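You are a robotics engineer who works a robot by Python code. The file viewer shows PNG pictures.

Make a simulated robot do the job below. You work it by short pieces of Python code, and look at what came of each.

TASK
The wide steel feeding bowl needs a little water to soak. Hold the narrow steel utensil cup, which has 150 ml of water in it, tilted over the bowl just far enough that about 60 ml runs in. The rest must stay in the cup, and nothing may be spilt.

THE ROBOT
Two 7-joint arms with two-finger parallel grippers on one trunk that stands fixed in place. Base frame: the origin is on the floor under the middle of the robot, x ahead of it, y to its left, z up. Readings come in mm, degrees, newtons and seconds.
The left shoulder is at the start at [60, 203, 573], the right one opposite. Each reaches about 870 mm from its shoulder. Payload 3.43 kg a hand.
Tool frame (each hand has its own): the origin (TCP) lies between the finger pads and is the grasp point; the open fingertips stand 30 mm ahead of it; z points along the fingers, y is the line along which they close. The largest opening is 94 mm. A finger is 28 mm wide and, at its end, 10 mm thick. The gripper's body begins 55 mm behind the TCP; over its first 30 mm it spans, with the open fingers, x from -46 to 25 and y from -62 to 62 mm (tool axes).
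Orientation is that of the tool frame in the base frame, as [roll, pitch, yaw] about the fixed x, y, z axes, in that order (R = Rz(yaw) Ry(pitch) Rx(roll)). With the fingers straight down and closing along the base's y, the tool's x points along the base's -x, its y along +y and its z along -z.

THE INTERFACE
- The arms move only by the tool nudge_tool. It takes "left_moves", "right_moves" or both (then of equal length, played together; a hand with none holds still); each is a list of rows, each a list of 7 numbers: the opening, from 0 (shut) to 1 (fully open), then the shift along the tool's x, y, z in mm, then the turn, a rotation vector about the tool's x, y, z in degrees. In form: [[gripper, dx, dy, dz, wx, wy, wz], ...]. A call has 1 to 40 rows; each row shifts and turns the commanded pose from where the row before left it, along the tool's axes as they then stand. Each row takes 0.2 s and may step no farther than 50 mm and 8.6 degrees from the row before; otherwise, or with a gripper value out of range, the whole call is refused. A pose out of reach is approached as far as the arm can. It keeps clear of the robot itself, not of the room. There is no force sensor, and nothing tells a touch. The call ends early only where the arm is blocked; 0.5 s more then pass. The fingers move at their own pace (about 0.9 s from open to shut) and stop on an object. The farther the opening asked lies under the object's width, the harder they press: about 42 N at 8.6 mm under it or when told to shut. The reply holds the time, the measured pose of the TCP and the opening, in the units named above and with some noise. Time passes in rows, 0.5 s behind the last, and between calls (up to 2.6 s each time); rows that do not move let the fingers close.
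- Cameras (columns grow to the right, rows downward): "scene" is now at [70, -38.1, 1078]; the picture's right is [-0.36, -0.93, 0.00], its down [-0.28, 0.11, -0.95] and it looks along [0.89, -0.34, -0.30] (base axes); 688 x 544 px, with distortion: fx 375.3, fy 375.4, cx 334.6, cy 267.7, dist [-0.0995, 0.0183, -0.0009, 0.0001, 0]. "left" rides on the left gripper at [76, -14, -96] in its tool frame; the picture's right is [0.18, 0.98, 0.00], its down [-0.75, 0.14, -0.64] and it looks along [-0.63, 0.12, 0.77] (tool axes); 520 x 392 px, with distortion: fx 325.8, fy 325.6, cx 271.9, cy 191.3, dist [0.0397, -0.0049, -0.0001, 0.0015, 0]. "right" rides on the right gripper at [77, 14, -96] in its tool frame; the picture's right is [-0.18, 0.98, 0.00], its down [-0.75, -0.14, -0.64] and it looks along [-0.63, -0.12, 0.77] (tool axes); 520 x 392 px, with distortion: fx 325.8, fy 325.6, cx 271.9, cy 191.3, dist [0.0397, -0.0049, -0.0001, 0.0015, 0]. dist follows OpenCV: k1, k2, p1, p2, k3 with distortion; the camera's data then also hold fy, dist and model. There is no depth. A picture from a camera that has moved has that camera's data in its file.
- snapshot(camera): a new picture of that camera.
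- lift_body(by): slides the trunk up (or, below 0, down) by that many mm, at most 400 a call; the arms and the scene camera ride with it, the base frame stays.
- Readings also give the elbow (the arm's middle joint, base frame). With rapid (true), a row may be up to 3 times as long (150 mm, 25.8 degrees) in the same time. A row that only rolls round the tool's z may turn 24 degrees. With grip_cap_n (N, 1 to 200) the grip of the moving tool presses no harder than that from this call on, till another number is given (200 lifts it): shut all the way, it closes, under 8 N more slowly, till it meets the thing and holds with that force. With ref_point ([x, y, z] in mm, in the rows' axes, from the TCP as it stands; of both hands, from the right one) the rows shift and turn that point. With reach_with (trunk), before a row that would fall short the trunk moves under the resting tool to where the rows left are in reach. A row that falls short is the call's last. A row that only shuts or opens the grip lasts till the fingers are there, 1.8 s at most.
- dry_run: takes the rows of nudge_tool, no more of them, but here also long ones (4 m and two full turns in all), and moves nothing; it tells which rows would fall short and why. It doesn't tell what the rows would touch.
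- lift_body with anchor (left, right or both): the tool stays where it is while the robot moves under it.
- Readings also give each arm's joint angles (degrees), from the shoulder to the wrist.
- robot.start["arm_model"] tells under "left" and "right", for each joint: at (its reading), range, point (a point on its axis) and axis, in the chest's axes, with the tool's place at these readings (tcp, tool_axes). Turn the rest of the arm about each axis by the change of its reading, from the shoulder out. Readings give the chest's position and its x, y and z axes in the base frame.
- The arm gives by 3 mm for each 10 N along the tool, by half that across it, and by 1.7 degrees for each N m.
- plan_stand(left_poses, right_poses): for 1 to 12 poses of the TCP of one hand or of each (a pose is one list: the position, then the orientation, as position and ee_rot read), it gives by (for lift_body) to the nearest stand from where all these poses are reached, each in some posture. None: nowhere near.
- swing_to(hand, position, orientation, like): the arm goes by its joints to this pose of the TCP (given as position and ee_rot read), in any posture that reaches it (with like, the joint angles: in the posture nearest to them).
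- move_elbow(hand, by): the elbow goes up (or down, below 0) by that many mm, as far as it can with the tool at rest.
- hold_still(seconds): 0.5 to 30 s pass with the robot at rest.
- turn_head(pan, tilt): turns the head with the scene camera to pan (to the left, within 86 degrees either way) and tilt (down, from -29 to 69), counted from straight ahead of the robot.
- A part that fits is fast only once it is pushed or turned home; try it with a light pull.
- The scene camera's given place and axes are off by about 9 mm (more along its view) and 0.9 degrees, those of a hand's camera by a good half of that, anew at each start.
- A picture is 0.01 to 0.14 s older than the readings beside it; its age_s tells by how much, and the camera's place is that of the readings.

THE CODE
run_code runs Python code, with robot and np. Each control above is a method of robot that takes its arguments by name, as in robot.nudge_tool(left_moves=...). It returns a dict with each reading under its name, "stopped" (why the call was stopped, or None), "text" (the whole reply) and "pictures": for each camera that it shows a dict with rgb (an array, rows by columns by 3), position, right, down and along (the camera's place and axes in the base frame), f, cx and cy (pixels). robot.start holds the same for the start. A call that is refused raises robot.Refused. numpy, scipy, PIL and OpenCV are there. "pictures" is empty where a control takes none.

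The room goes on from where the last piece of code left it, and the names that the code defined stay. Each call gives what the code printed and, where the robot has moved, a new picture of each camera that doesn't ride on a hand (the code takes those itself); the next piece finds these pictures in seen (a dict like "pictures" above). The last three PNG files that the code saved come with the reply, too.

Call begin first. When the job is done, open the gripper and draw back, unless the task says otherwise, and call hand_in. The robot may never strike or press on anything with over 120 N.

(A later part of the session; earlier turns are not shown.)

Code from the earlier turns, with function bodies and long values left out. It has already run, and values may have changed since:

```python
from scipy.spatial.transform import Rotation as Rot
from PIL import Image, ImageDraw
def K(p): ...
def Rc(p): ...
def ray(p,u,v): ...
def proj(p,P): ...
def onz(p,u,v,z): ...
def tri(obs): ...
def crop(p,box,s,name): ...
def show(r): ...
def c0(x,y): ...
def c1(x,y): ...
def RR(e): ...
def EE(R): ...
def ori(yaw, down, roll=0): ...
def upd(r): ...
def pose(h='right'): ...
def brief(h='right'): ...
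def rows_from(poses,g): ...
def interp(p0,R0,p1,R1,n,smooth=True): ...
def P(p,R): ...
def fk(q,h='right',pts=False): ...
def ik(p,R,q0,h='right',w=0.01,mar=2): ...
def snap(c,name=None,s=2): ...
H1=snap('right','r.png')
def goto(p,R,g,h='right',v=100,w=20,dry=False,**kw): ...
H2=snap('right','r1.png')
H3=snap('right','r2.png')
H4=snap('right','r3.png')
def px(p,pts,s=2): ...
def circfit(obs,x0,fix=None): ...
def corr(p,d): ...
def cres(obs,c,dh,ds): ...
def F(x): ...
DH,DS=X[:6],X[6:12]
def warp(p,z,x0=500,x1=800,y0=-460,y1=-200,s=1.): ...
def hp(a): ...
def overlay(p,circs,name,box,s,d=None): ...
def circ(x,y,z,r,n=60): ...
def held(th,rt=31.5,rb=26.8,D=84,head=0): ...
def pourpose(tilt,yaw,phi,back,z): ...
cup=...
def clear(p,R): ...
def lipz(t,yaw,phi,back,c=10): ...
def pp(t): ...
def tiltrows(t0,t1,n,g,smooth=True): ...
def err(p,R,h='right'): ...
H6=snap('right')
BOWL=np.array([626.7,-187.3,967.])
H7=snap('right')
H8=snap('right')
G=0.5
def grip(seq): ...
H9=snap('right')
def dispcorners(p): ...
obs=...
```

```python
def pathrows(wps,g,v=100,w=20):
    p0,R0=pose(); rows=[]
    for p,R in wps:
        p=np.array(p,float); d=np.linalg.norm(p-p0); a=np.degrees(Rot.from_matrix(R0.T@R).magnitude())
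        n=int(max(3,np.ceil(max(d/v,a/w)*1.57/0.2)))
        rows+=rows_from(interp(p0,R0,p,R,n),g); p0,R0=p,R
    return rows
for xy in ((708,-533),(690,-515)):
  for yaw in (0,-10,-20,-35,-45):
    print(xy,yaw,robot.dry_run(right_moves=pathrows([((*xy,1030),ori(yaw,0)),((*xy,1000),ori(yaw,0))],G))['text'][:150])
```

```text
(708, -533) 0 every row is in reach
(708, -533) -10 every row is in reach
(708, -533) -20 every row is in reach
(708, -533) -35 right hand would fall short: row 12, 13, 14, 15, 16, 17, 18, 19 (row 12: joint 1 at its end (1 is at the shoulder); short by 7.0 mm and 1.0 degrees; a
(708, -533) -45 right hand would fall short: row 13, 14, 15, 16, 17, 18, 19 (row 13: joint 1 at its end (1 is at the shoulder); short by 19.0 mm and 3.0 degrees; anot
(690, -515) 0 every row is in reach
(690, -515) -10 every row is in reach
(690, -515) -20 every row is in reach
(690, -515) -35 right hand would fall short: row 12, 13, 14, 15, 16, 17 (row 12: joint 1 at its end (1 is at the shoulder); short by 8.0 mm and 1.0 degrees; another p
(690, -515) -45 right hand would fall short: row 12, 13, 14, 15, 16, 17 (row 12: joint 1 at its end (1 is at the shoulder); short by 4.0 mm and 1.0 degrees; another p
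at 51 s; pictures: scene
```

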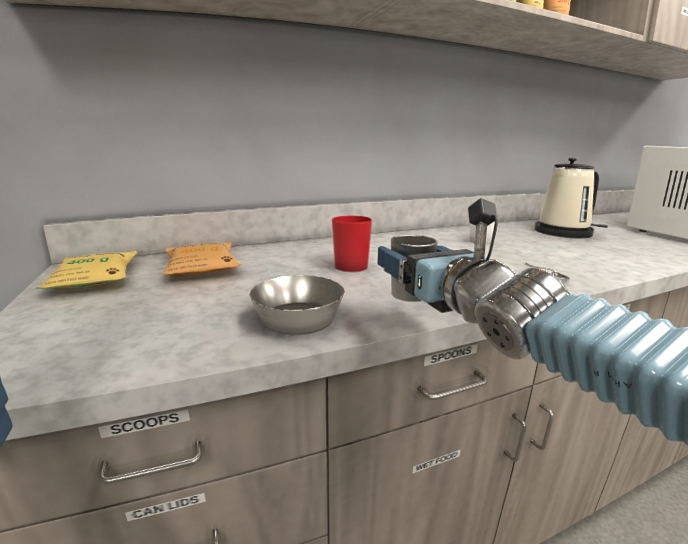

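```python
goto((702,-535,1030),ori(0,0),G,v=60)
snap('right','r.png'); crop(snap('scene'),(370,170,630,350),5,'a.png')
```

```text
right t 58.8 p [ 701.2 -533.2 1032.8] yaw -0.2 down -0.0 yz -0.2 gap 69.2 q [-129.0, -46.2, -84.4, 41.1, 116.2, -34.4, -17.4] elb [239.7, -441.9, 861.8] stopped None
at 59 s; pictures: scene, r.png, a.png
```

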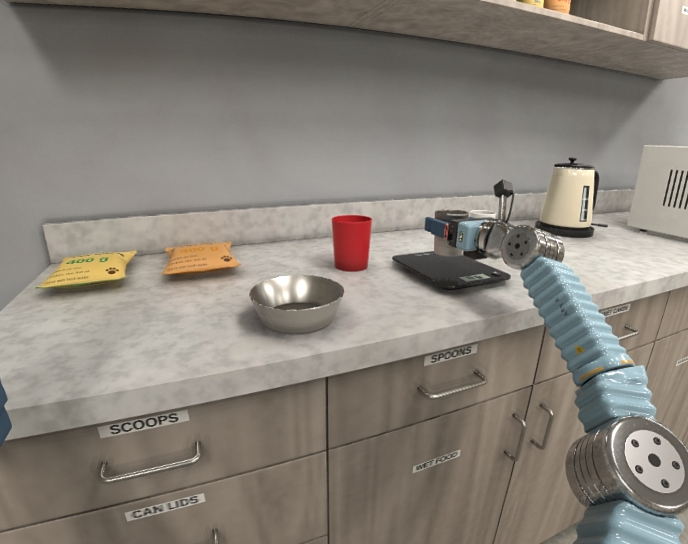

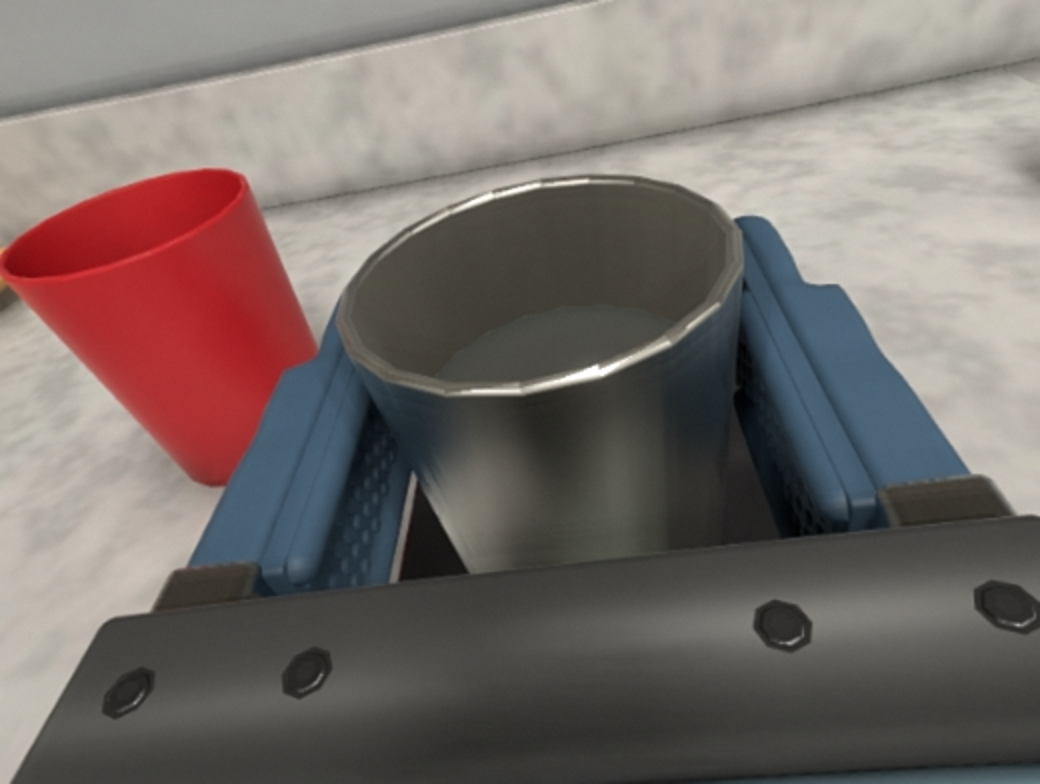

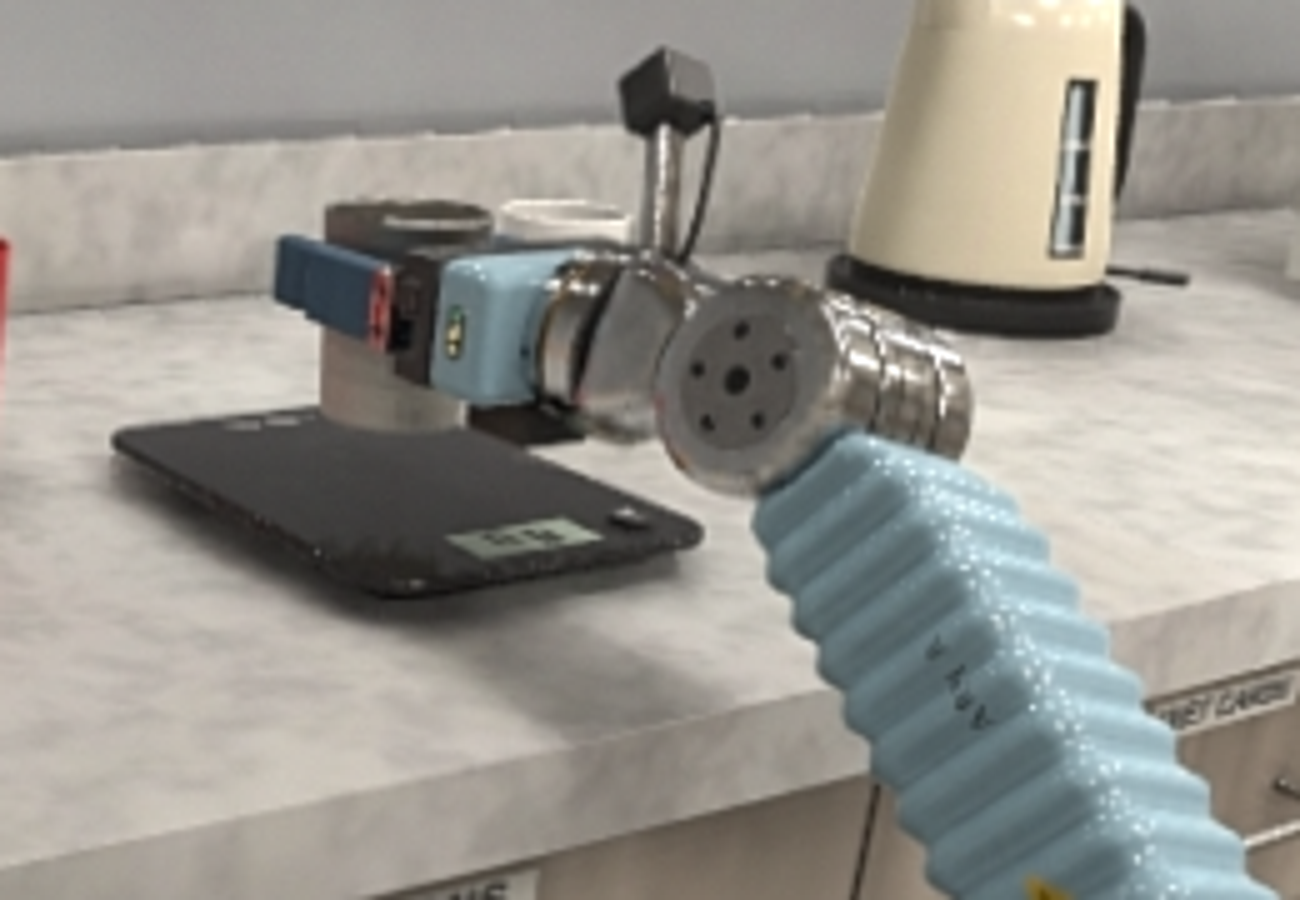

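```python
def disp(n=3):
    a=np.mean([snap('scene')['rgb'].astype(float) for _ in range(n)],0).astype(np.uint8)
    return Image.fromarray(a).crop((420,235,520,295)).resize((700,420),Image.BICUBIC)
def sheet(ims,name,cols=2):
    w,h=ims[0].size; S=Image.new('RGB',(w*cols,h*((len(ims)+cols-1)//cols)))
    for i,m in enumerate(ims): S.paste(m,(w*(i%cols),h*(i//cols)))
    S.save(name)
goto((702,-535,1006),ori(0,0),G,v=30); ims=[disp()]
goto((702,-535,1002),ori(0,0),G,v=30); ims.append(disp())
sheet(ims,'a.png')
```

```text
right t 60.7 p [ 702.4 -537.4 1005.6] yaw 0.3 down 0.3 yz 0.3 gap 69.2 q [-123.9, -47.1, -85.0, 48.0, 117.1, -30.4, -15.7] elb [231.9, -459.1, 849.0] stopped None
right t 61.8 p [ 702.3 -534.3 1003.1] yaw -0.0 down -0.5 yz -0.2 gap 69.2 q [-122.4, -47.1, -85.2, 50.6, 116.6, -28.3, -13.8] elb [223.7, -462.5, 848.5] stopped None
at 62 s; pictures: scene, a.png
```

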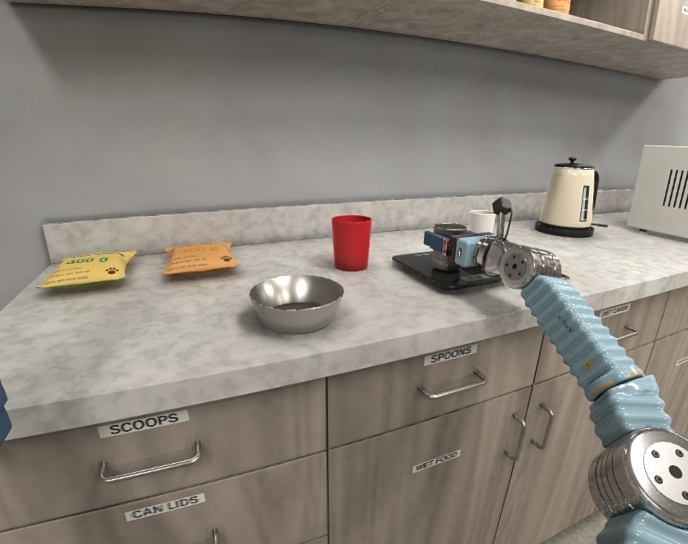

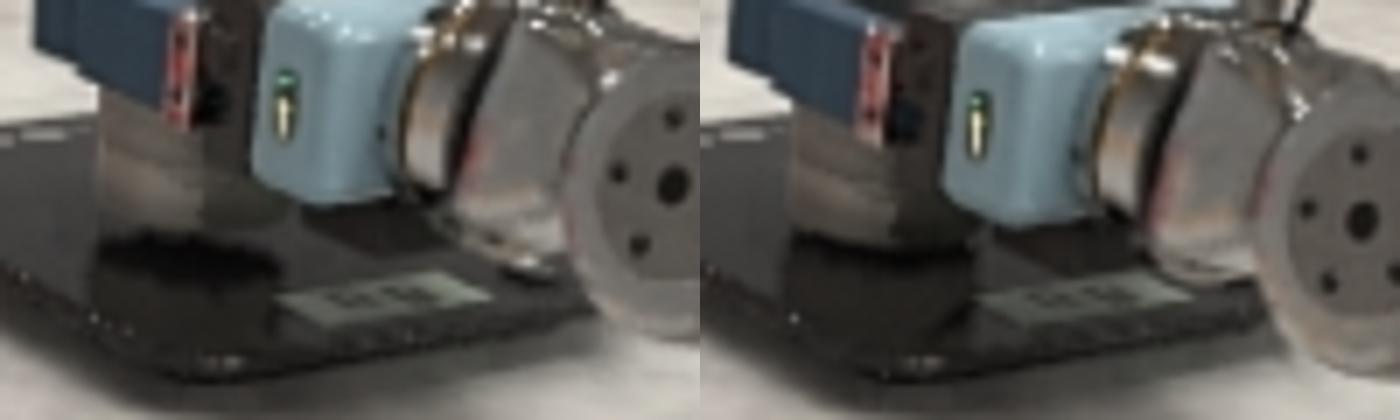

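```python
def step(dx=0,dy=0,dz=0,g=None,n=2):
    g=G if g is None else g
    upd(robot.nudge_tool(right_moves=[[g,dx/n,dy/n,dz/n,0,0,0]]*n)); brief()
step(-2); ims=[disp()]
step(-1.5); ims.append(disp())
sheet(ims,'a.png')
```

```text
right t 62.6 p [ 702.  -534.5  999.8] yaw 0.3 down -0.4 yz -0.1 gap 69.2 q [-122.2, -47.3, -85.3, 50.9, 116.5, -28.1, -13.7] elb [225.7, -464.1, 845.5] stopped None
right t 63.3 p [ 702.3 -536.   996.7] yaw 0.2 down -0.4 yz -0.1 gap 69.2 q [-121.7, -47.3, -85.2, 51.5, 116.4, -27.8, -13.5] elb [224.6, -465.7, 843.7] stopped None
at 63 s; pictures: scene, a.png
```

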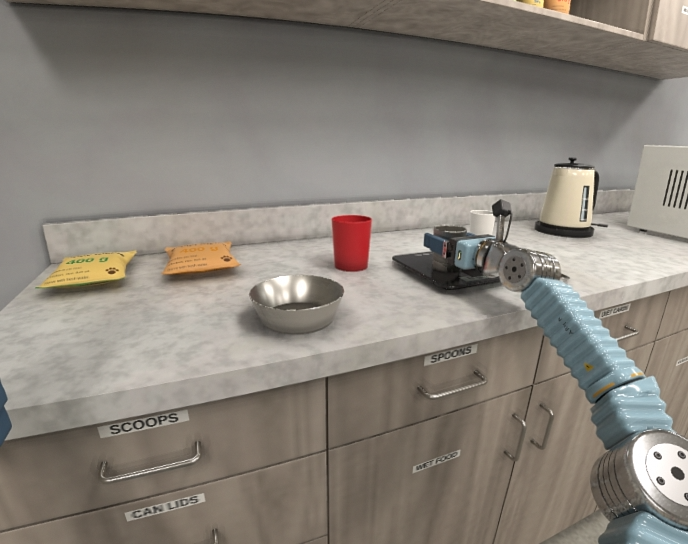

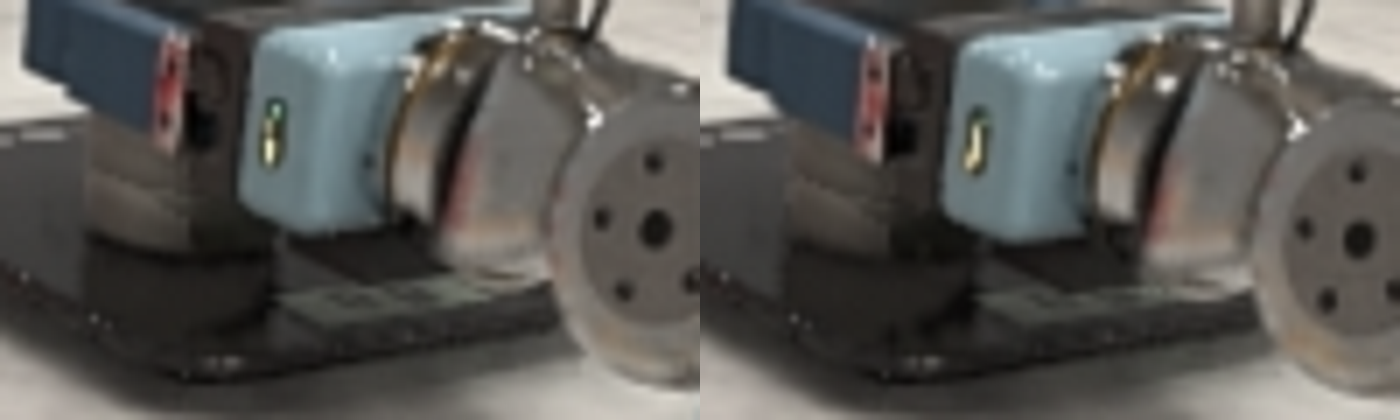

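```python
snap('right','r0.png')
grip([0.62,0.68,0.72,0.76,0.82,0.9,1,1])
step(3,0,0,g=1)
goto((625,-535,1003),ori(0,0),1,v=70)
goto((570,-540,1030),ori(0,0),1,v=70)
robot.hold_still(seconds=1)
H11=snap('right','r.png')
```

```text
right t 65.5 p [ 702.4 -536.   996.9] yaw -0.1 down -0.0 yz -0.1 gap 93.7 q [-121.9, -47.0, -85.7, 51.4, 116.1, -28.0, -12.6] elb [223.4, -466.5, 848.4] stopped None
right t 66.2 p [ 702.5 -533.3 1001.8] yaw -0.1 down -0.1 yz -0.2 gap 93.7 q [-122.4, -46.9, -85.7, 50.9, 116.0, -28.3, -12.7] elb [226.3, -462.9, 850.0] stopped None
right t 68.4 p [ 623.9 -535.4 1002.2] yaw -0.4 down -0.3 yz 0.4 gap 93.7 q [-99.5, -41.2, -77.6, 72.0, 118.5, -22.0, -4.1] elb [133.2, -492.9, 870.6] stopped None
right t 70.1 p [ 570.1 -540.8 1030.8] yaw 0.7 down 0.3 yz 0.0 gap 93.7 q [-89.1, -40.0, -66.9, 74.9, 124.7, -27.5, -7.6] elb [88.4, -490.6, 877.0] stopped None
at 71 s; pictures: scene, r0.png, r.png
```

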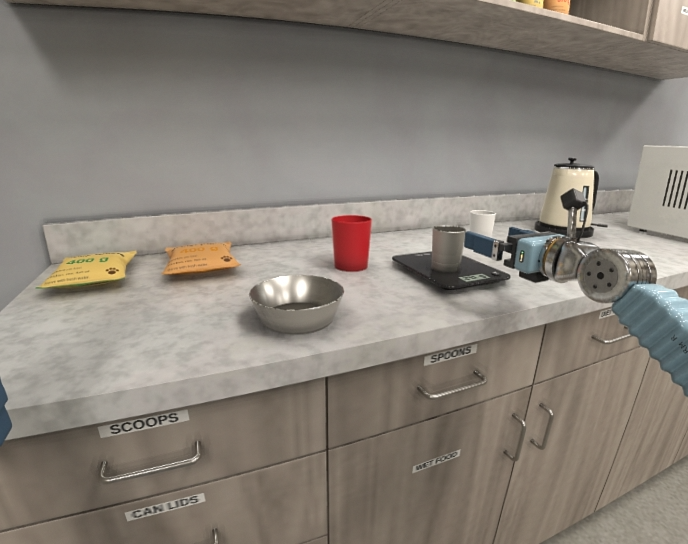

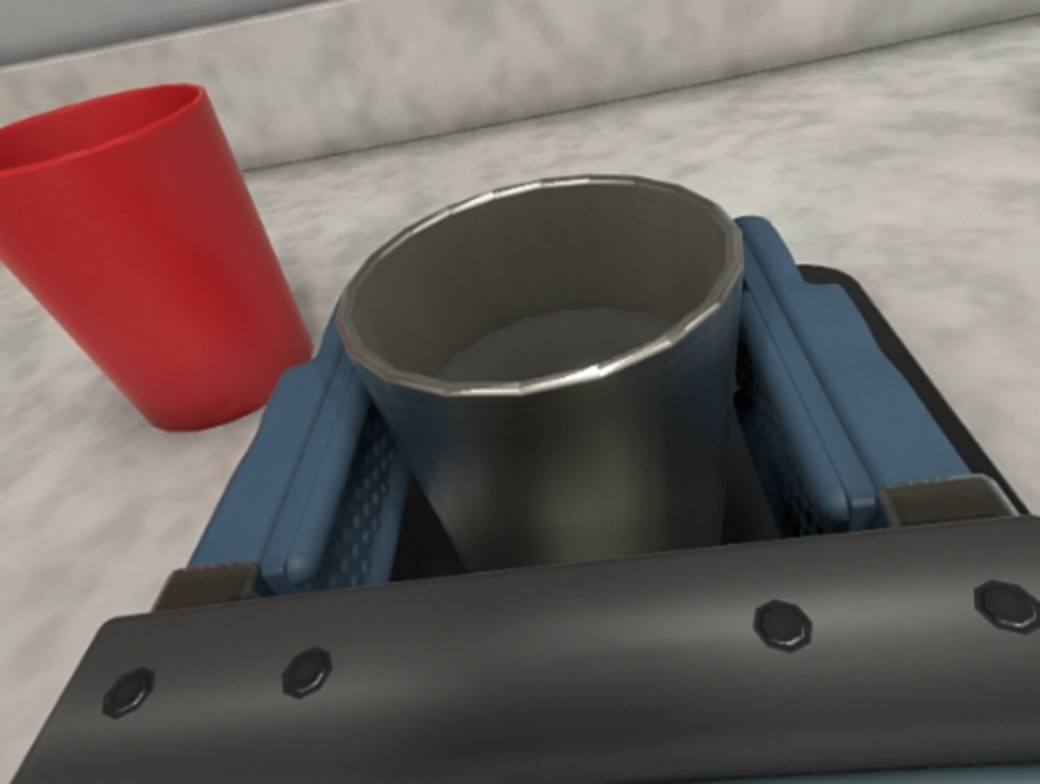

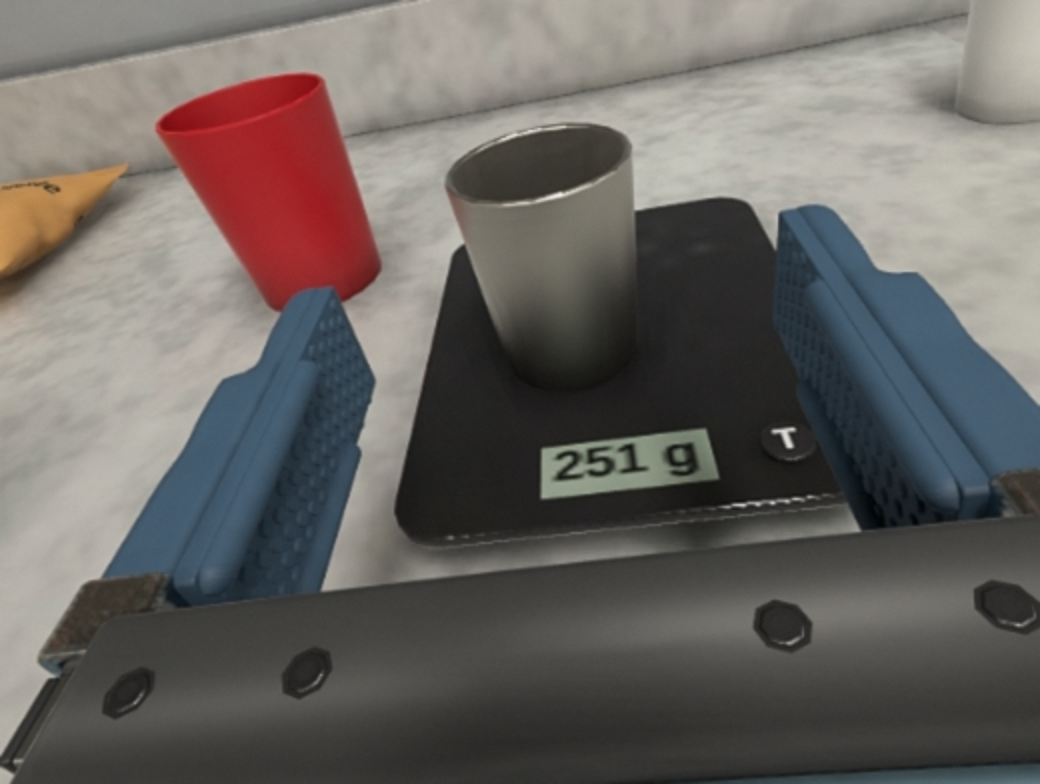

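```python
goto((625,-535.5,1000),ori(0,0),1,v=70)
goto((702.4,-535.5,998),ori(0,0),1,v=60)
H12=snap('right')
p,R=pose()
def cupov(H,name):
    # cup as first gripped, in the tool frame
    p,R=pose(); c=np.array([1004.4-979.6,0,4.3]); t=np.linspace(0,2*np.pi,70)
    C=p+(c+np.c_[0*t,33.4*np.sin(t),33.4*np.cos(t)])@R.T
    overlay(H,[C,circ(*BOWL,73.6,90)],name,(0,0,520,392),2)
cupov(H12,'b.png')
```

```text
right t 73.2 p [ 626.1 -535.5  999.1] yaw -0.4 down -0.2 yz -0.4 gap 93.7 q [-99.4, -40.4, -78.7, 72.0, 120.2, -21.3, -4.0] elb [129.5, -491.9, 871.9] stopped None
right t 75.5 p [ 703.1 -534.9  996.3] yaw 0.0 down -0.0 yz 0.1 gap 93.7 q [-122.5, -47.4, -85.4, 50.4, 116.2, -28.6, -13.9] elb [225.0, -465.8, 847.8] stopped None
at 75 s; pictures: scene, b.png
```

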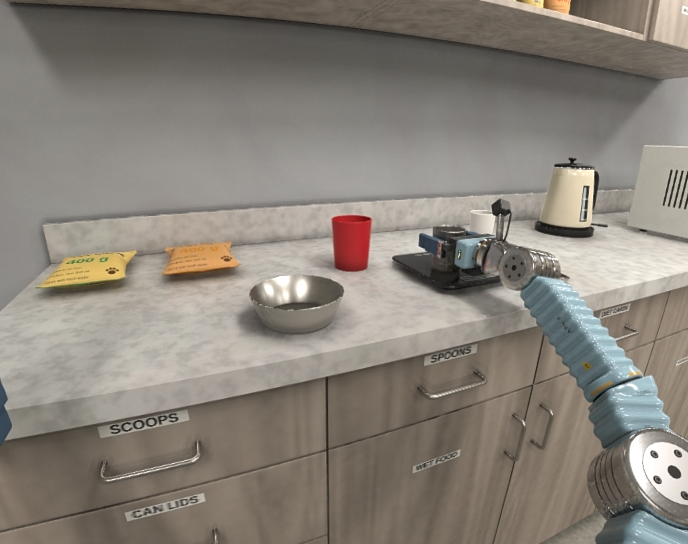

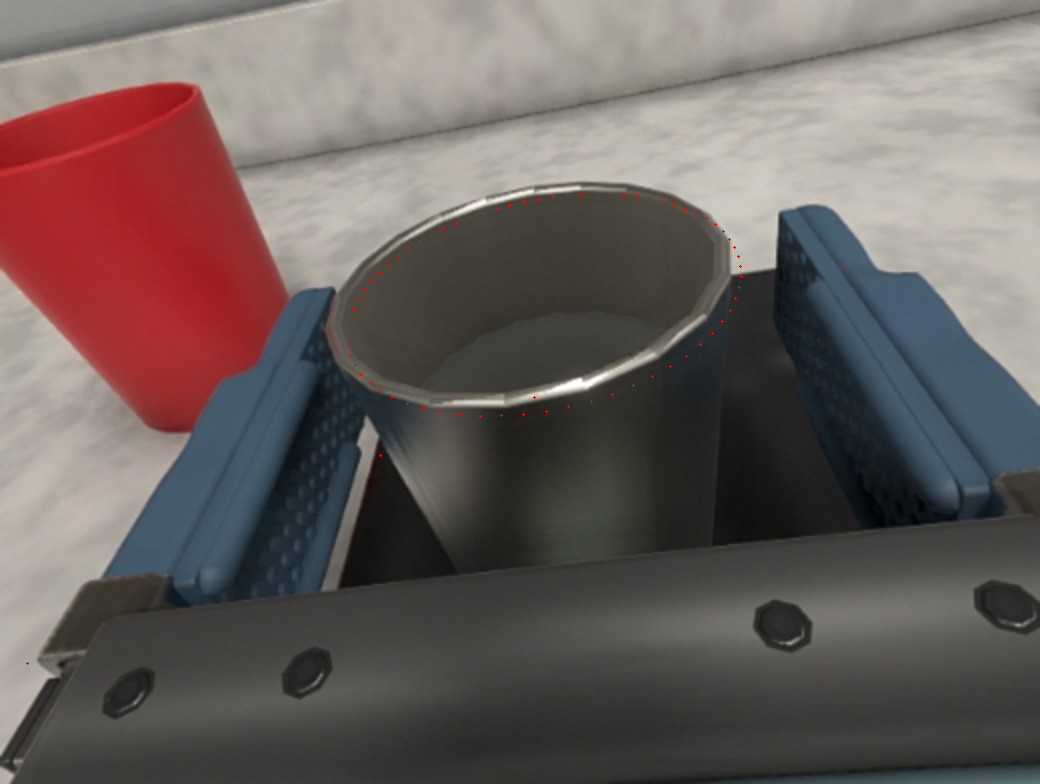

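```python
step(0,-1.5,0,g=1)
grip([0.86,0.80,0.76,0.72,0.68,0.62,0.56,G,G]); GP2=pose()
H13=snap('right','r0.png')
goto((700,-533,1050),ori(0,0),G,v=50)
H14=snap('right','r.png')
GH,CH,CC=60,85,4
YAW,PHI,BACK=10,25,28
print({t:lipz(t,YAW,PHI,BACK,12) for t in (0,10,20,30,35,40,45,50,55,60,66)})
```

```text
right t 76.0 p [ 702.7 -533.8  997.3] yaw 0.0 down -0.0 yz 0.1 gap 93.7 q [-122.3, -47.2, -85.6, 51.0, 116.0, -28.2, -13.3] elb [224.5, -466.5, 845.1] stopped None
right t 78.9 p [ 702.5 -533.1  997.4] yaw -0.0 down -0.0 yz 0.0 gap 69.2 q [-122.2, -47.2, -85.4, 51.0, 116.0, -28.4, -13.1] elb [224.5, -466.5, 845.1] stopped None
right t 80.7 p [ 699.3 -533.4 1039. ] yaw -0.0 down 0.1 yz 0.1 gap 69.2 q [-129.2, -44.1, -88.6, 40.5, 122.1, -33.7, -19.4] elb [239.2, -441.7, 871.2] stopped None
{0: np.float64(1063.0), 10: np.float64(1058.0), 20: np.float64(1054.0), 30: np.float64(1050.0), 35: np.float64(1043.0), 40: np.float64(1033.0), 45: np.float64(1024.0), 50: np.float64(1016.0), 55: np.float64(1009.0), 60: np.float64(1004.0), 66: np.float64(1001.0)}
at 81 s; pictures: scene, r0.png, r.png
```

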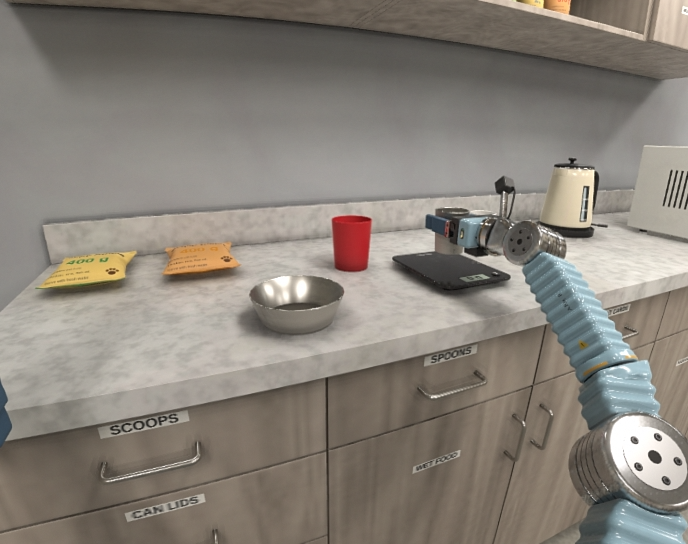

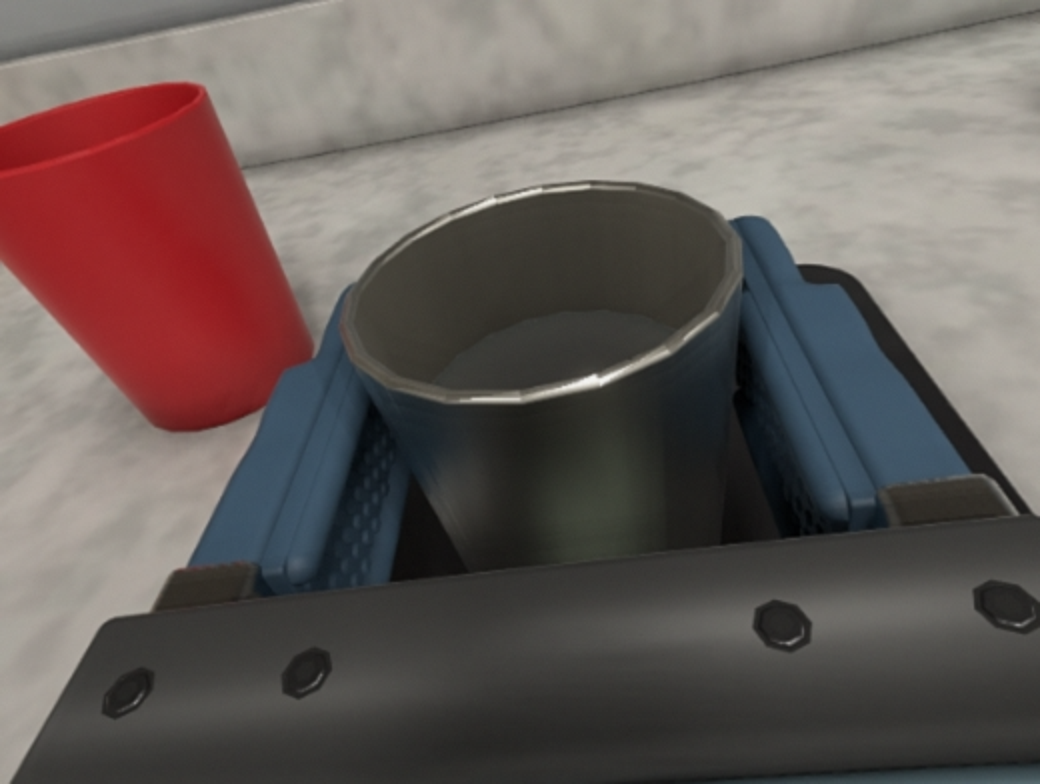

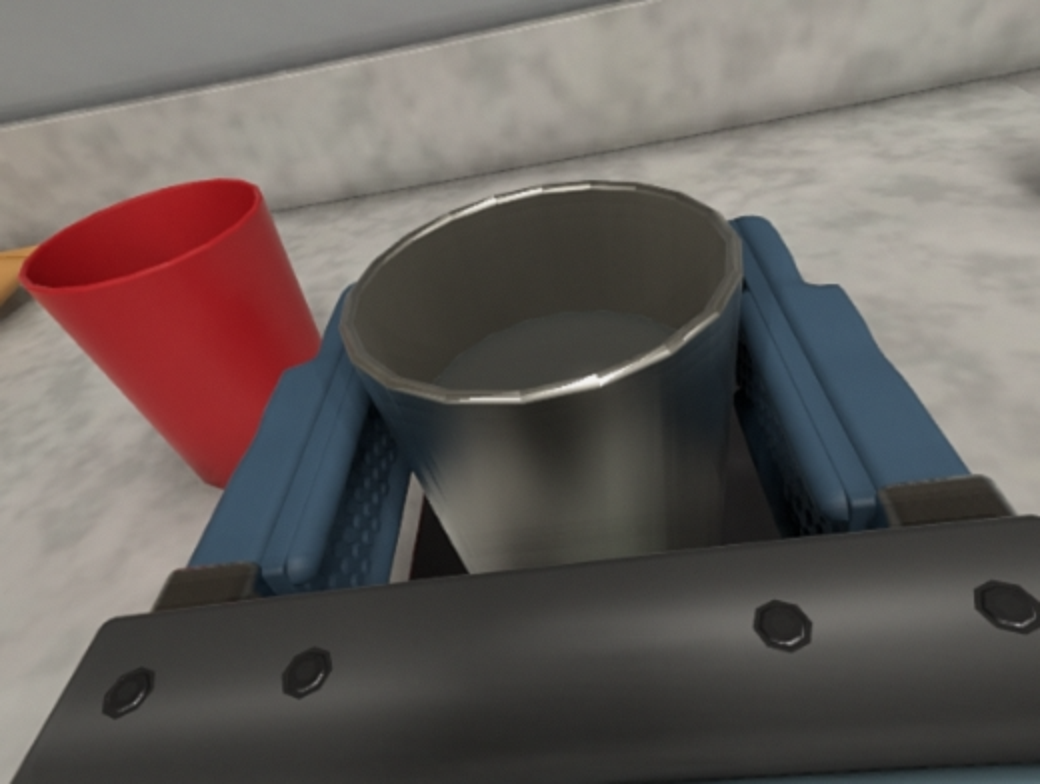

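```python
def pp(t):
    z=np.interp(t,[0,20,30,35,40,45,50,55,60,66],[1072,1060,1051,1043,1033,1024,1016,1009,1004,1001])
    return pourpose(t,YAW,PHI,BACK,z)
print(goto((540,-341,1050),ori(0,0),G,v=70,dry=True))
goto((540,-341,1050),ori(0,0),G,v=70)
print(pp(0)[0])
print(robot.dry_run(right_moves=pathrows([pp(0)],G,v=120)+tiltrows(0,63,22,G))['text'])
```

```text
every row is in reach
right t 87.2 p [ 539.8 -339.5 1046.5] yaw -0.0 down 0.1 yz 0.1 gap 69.2 q [-8.7, -13.6, -7.7, 103.0, 107.7, -1.2, 50.4] elb [14.0, -333.5, 1009.7] stopped None
[ 572.46483347 -223.2121859  1047.        ]
every row is in reach
at 87 s; pictures: scene
```

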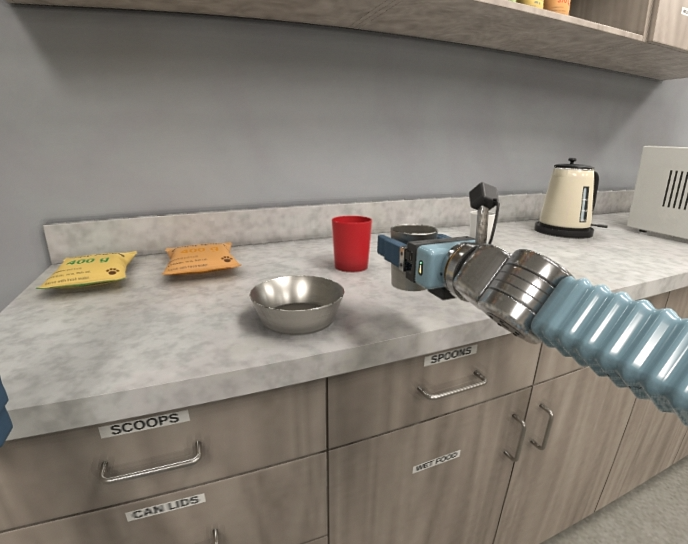

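```python
goto(*pp(0),G,v=60)
print(robot.dry_run(right_moves=tiltrows(0,63,30,G))['text'])
def tilt_now():
    return np.degrees(np.arccos(pose()[1][2,0]))
def look(name='a.png'):
    H=snap('right'); S=snap('scene')
    a=Image.fromarray(H['rgb']).resize((910,686),Image.BICUBIC)
    b=Image.fromarray(S['rgb']).crop((230,200,370,340)).resize((686,686),Image.BICUBIC)
    im=Image.new('RGB',(1596,686)); im.paste(a,(0,0)); im.paste(b,(910,0)); im.save(name); return H,S
look('a0.png')
upd(robot.nudge_tool(right_moves=tiltrows(0,25,25,G))); brief(); print(err(*pp(25)),tilt_now())
H,S=look(); cupov(H,'b.png')
```

```text
right t 91.0 p [ 570.6 -223.6 1046.9] yaw 9.9 down -0.2 yz 0.3 gap 69.2 q [30.7, -8.8, 37.7, 101.8, 123.8, 3.6, 41.2] elb [50.3, -289.5, 1026.0] stopped None
every row is in reach
right t 96.0 p [ 566.5 -227.4 1048.6] yaw 7.9 down 22.4 yz 10.4 gap 69.2 q [-21.4, -2.1, -3.4, 83.6, 150.6, -36.8, -1.2] elb [81.8, -313.9, 1017.0] stopped None
(array([-0.2, -0.1,  0.1]), array([-0.08, -0.18,  0.14])) 24.900000000000027
at 96 s; pictures: scene, a0.png, a.png, b.png
```

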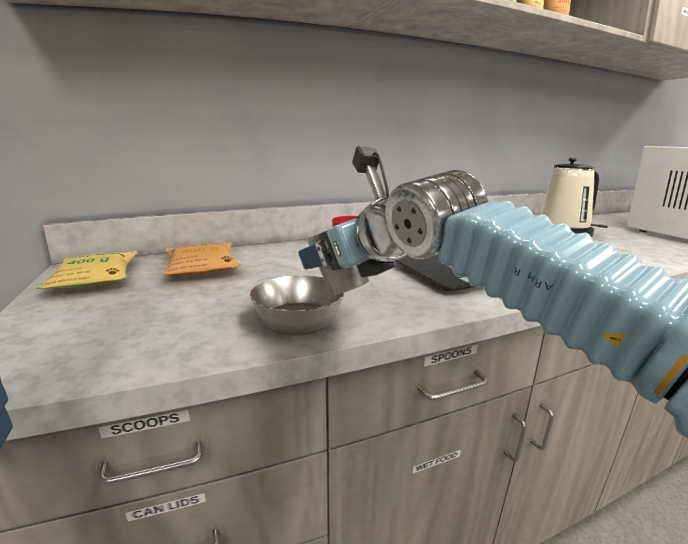

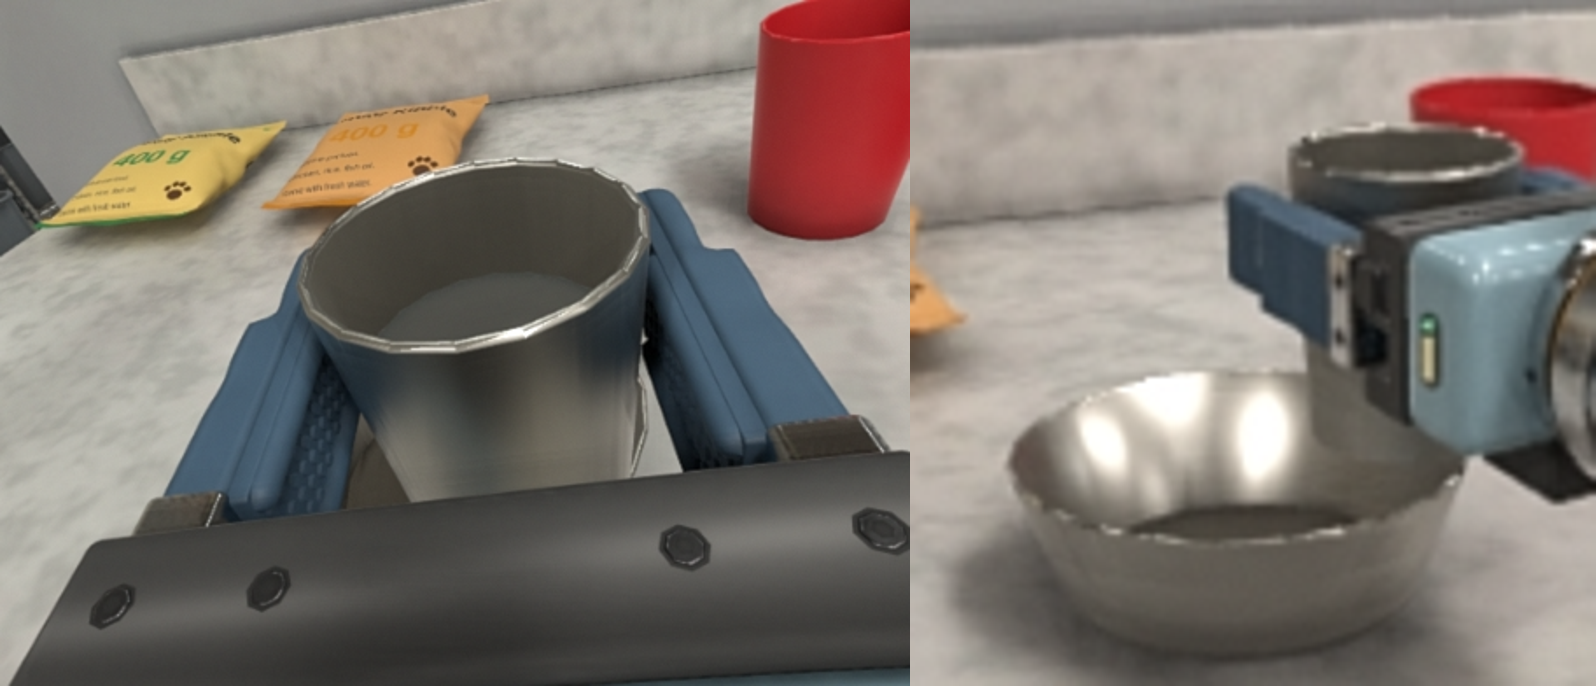

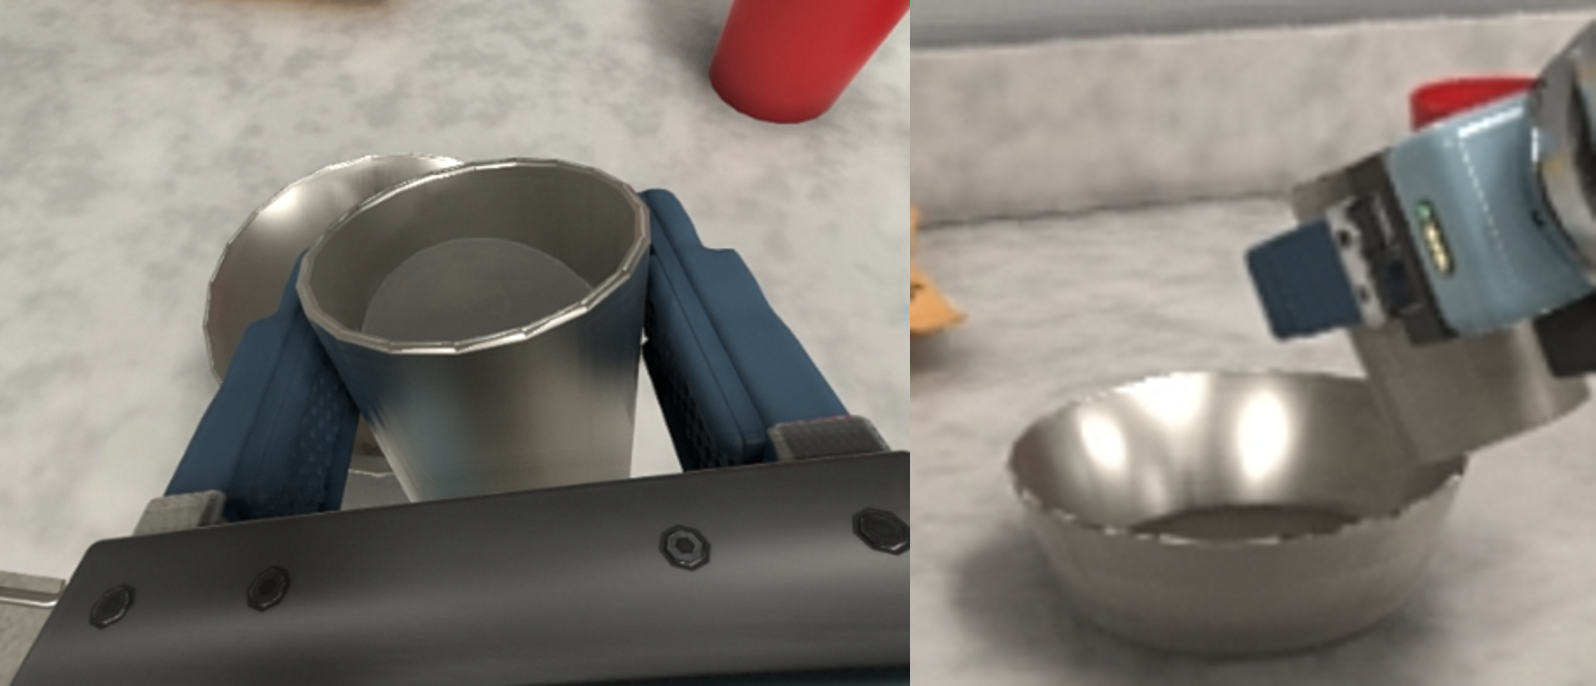

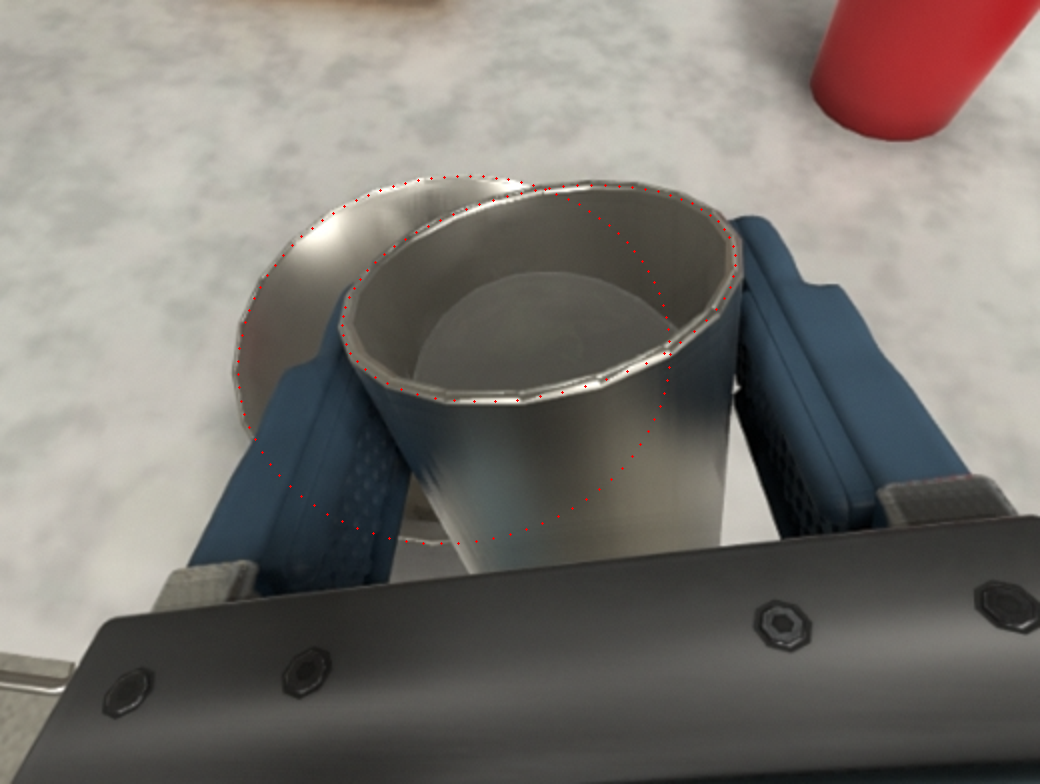

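```python
TS=[25,30,35,40,45,50,55,60,64]
for b in (0,-8,-15):
    print(b,[lipz(t,YAW,PHI,b,12) for t in TS])
for t in (42,50,58):
    p,R=pourpose(t,YAW,PHI,-10,1020); W=p+cup@R.T; lo=W[np.argmin(W[:,2])]; print(t,lo.round(),np.hypot(*(lo[:2]-BOWL[:2])).round())
```

```text
0 [np.float64(1042.0), np.float64(1039.0), np.float64(1036.0), np.float64(1034.0), np.float64(1031.0), np.float64(1028.0), np.float64(1023.0), np.float64(1017.0), np.float64(1011.0)]
-8 [np.float64(1038.0), np.float64(1035.0), np.float64(1032.0), np.float64(1029.0), np.float64(1025.0), np.float64(1022.0), np.float64(1019.0), np.float64(1015.0), np.float64(1011.0)]
-15 [np.float64(1034.0), np.float64(1031.0), np.float64(1027.0), np.float64(1024.0), np.float64(1020.0), np.float64(1017.0), np.float64(1013.0), np.float64(1009.0), np.float64(1006.0)]
42 [ 587. -217.  961.] 50.0
50 [ 580. -221.  970.] 58.0
58 [ 575. -225.  980.] 64.0
at 96 s; pictures: none, as the robot has not moved
```

```python
BACK=-10
def pp(t):
    z=np.interp(t,[0,20,25,30,35,40,45,50,55,60,64],[1075,1060,1054,1043,1034,1028,1024,1021,1017,1013,1010])
    return pourpose(t,YAW,PHI,BACK,z)
print([(t,float(clear(*pp(t))[0])) for t in range(0,65,4)])
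goto(*pp(25),G,v=30)
print(robot.dry_run(right_moves=tiltrows(25,63,30,G))['text'])
upd(robot.nudge_tool(right_moves=tiltrows(25,38,16,G))); brief(); print(err(*pp(38)),tilt_now())
H,S=look(); cupov(H,'b.png')
```

```text
[(0, 32.2), (4, 30.0), (8, 29.3), (12, 29.8), (16, 29.9), (20, 29.7), (24, 27.7), (28, 23.0), (32, 18.2), (36, 14.8), (40, 13.0), (44, 12.5), (48, 12.5), (52, 12.3), (56, 11.9), (60, 11.6), (64, 12.1)]
right t 99.0 p [ 595.8 -206.2 1049.4] yaw 8.0 down 22.3 yz 10.4 gap 69.2 q [-21.9, 3.6, -2.7, 78.7, 148.7, -36.7, 1.3] elb [113.9, -302.4, 1021.5] stopped None
every row is in reach
right t 102.6 p [ 596.8 -206.6 1034.7] yaw 4.4 down 33.9 yz 15.3 gap 69.2 q [-22.7, 8.8, -1.7, 69.1, 148.6, -53.3, -4.9] elb [142.8, -286.8, 1019.9] stopped None
(array([-0.6, -0.9,  1.2]), array([-0.21, -0.02,  0.16])) 38.10000000000001
at 103 s; pictures: scene, a.png, b.png
```

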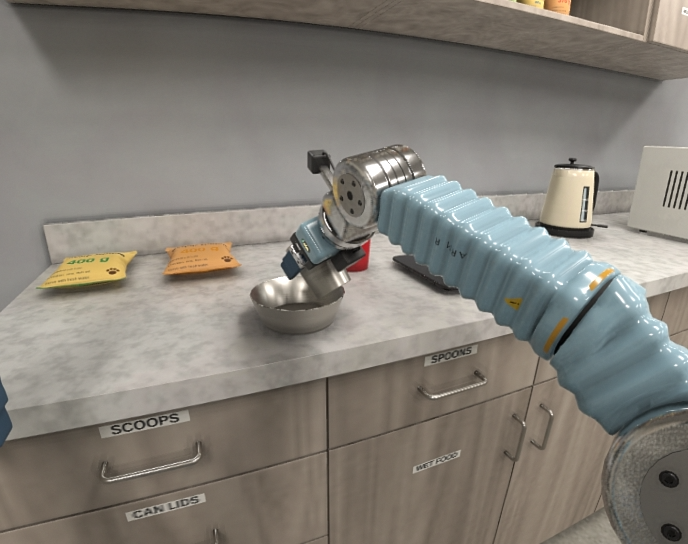

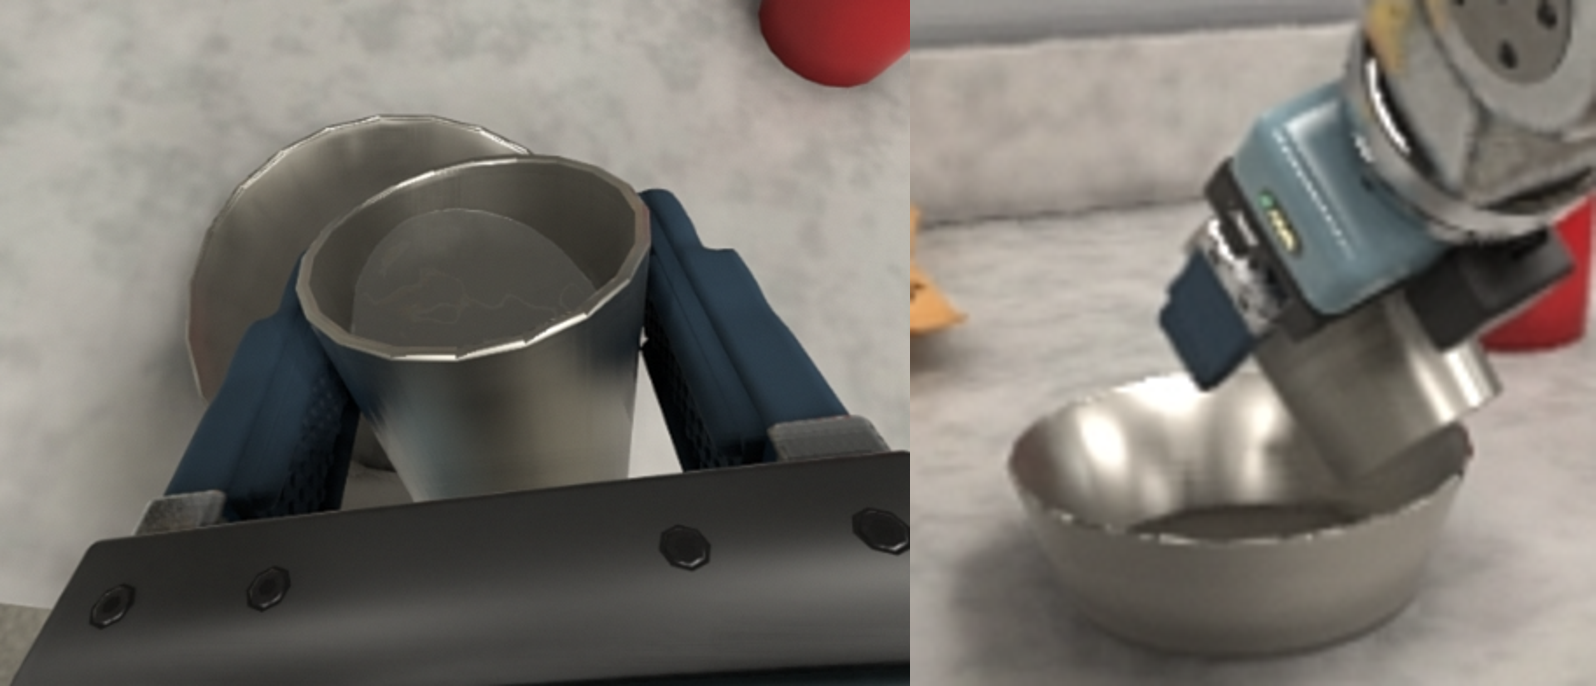

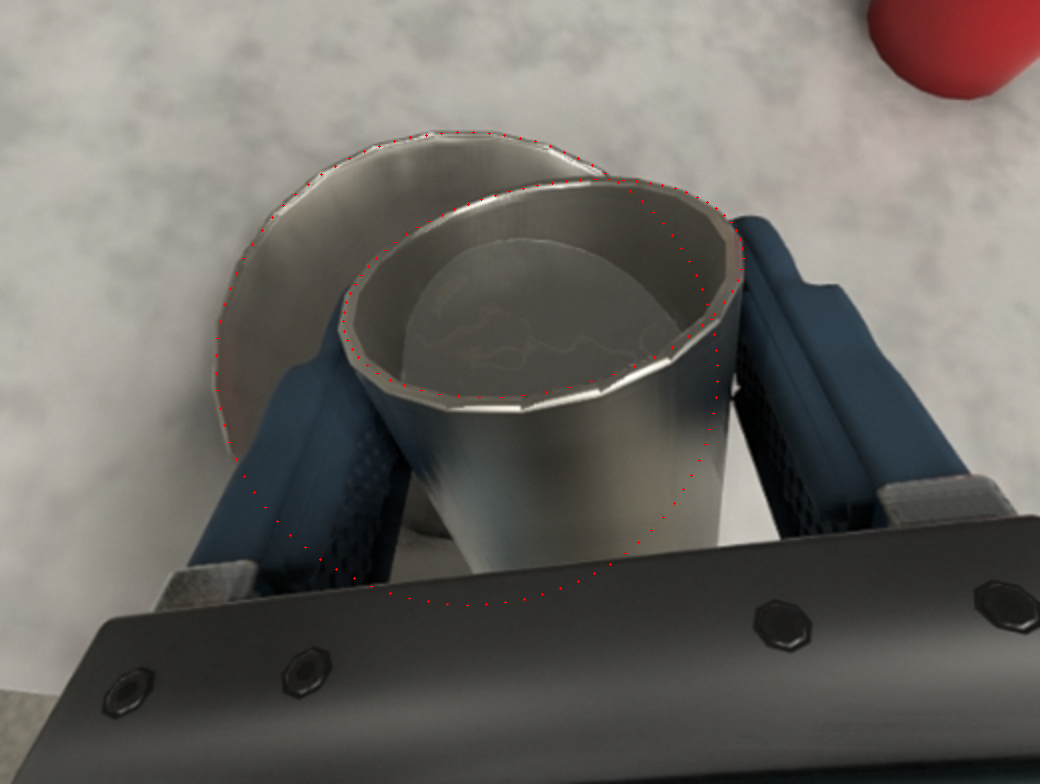

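```python
Ha=H
upd(robot.hold_still(seconds=2)); Hb=snap('right')
box=(160,80,385,215)
ims=[Image.fromarray(x['rgb']).crop(box).resize((900,540),Image.BICUBIC) for x in (H14,Ha,Hb)]
sheet(ims,'a.png')
```

```text
at 106 s; pictures: scene, a.png
```

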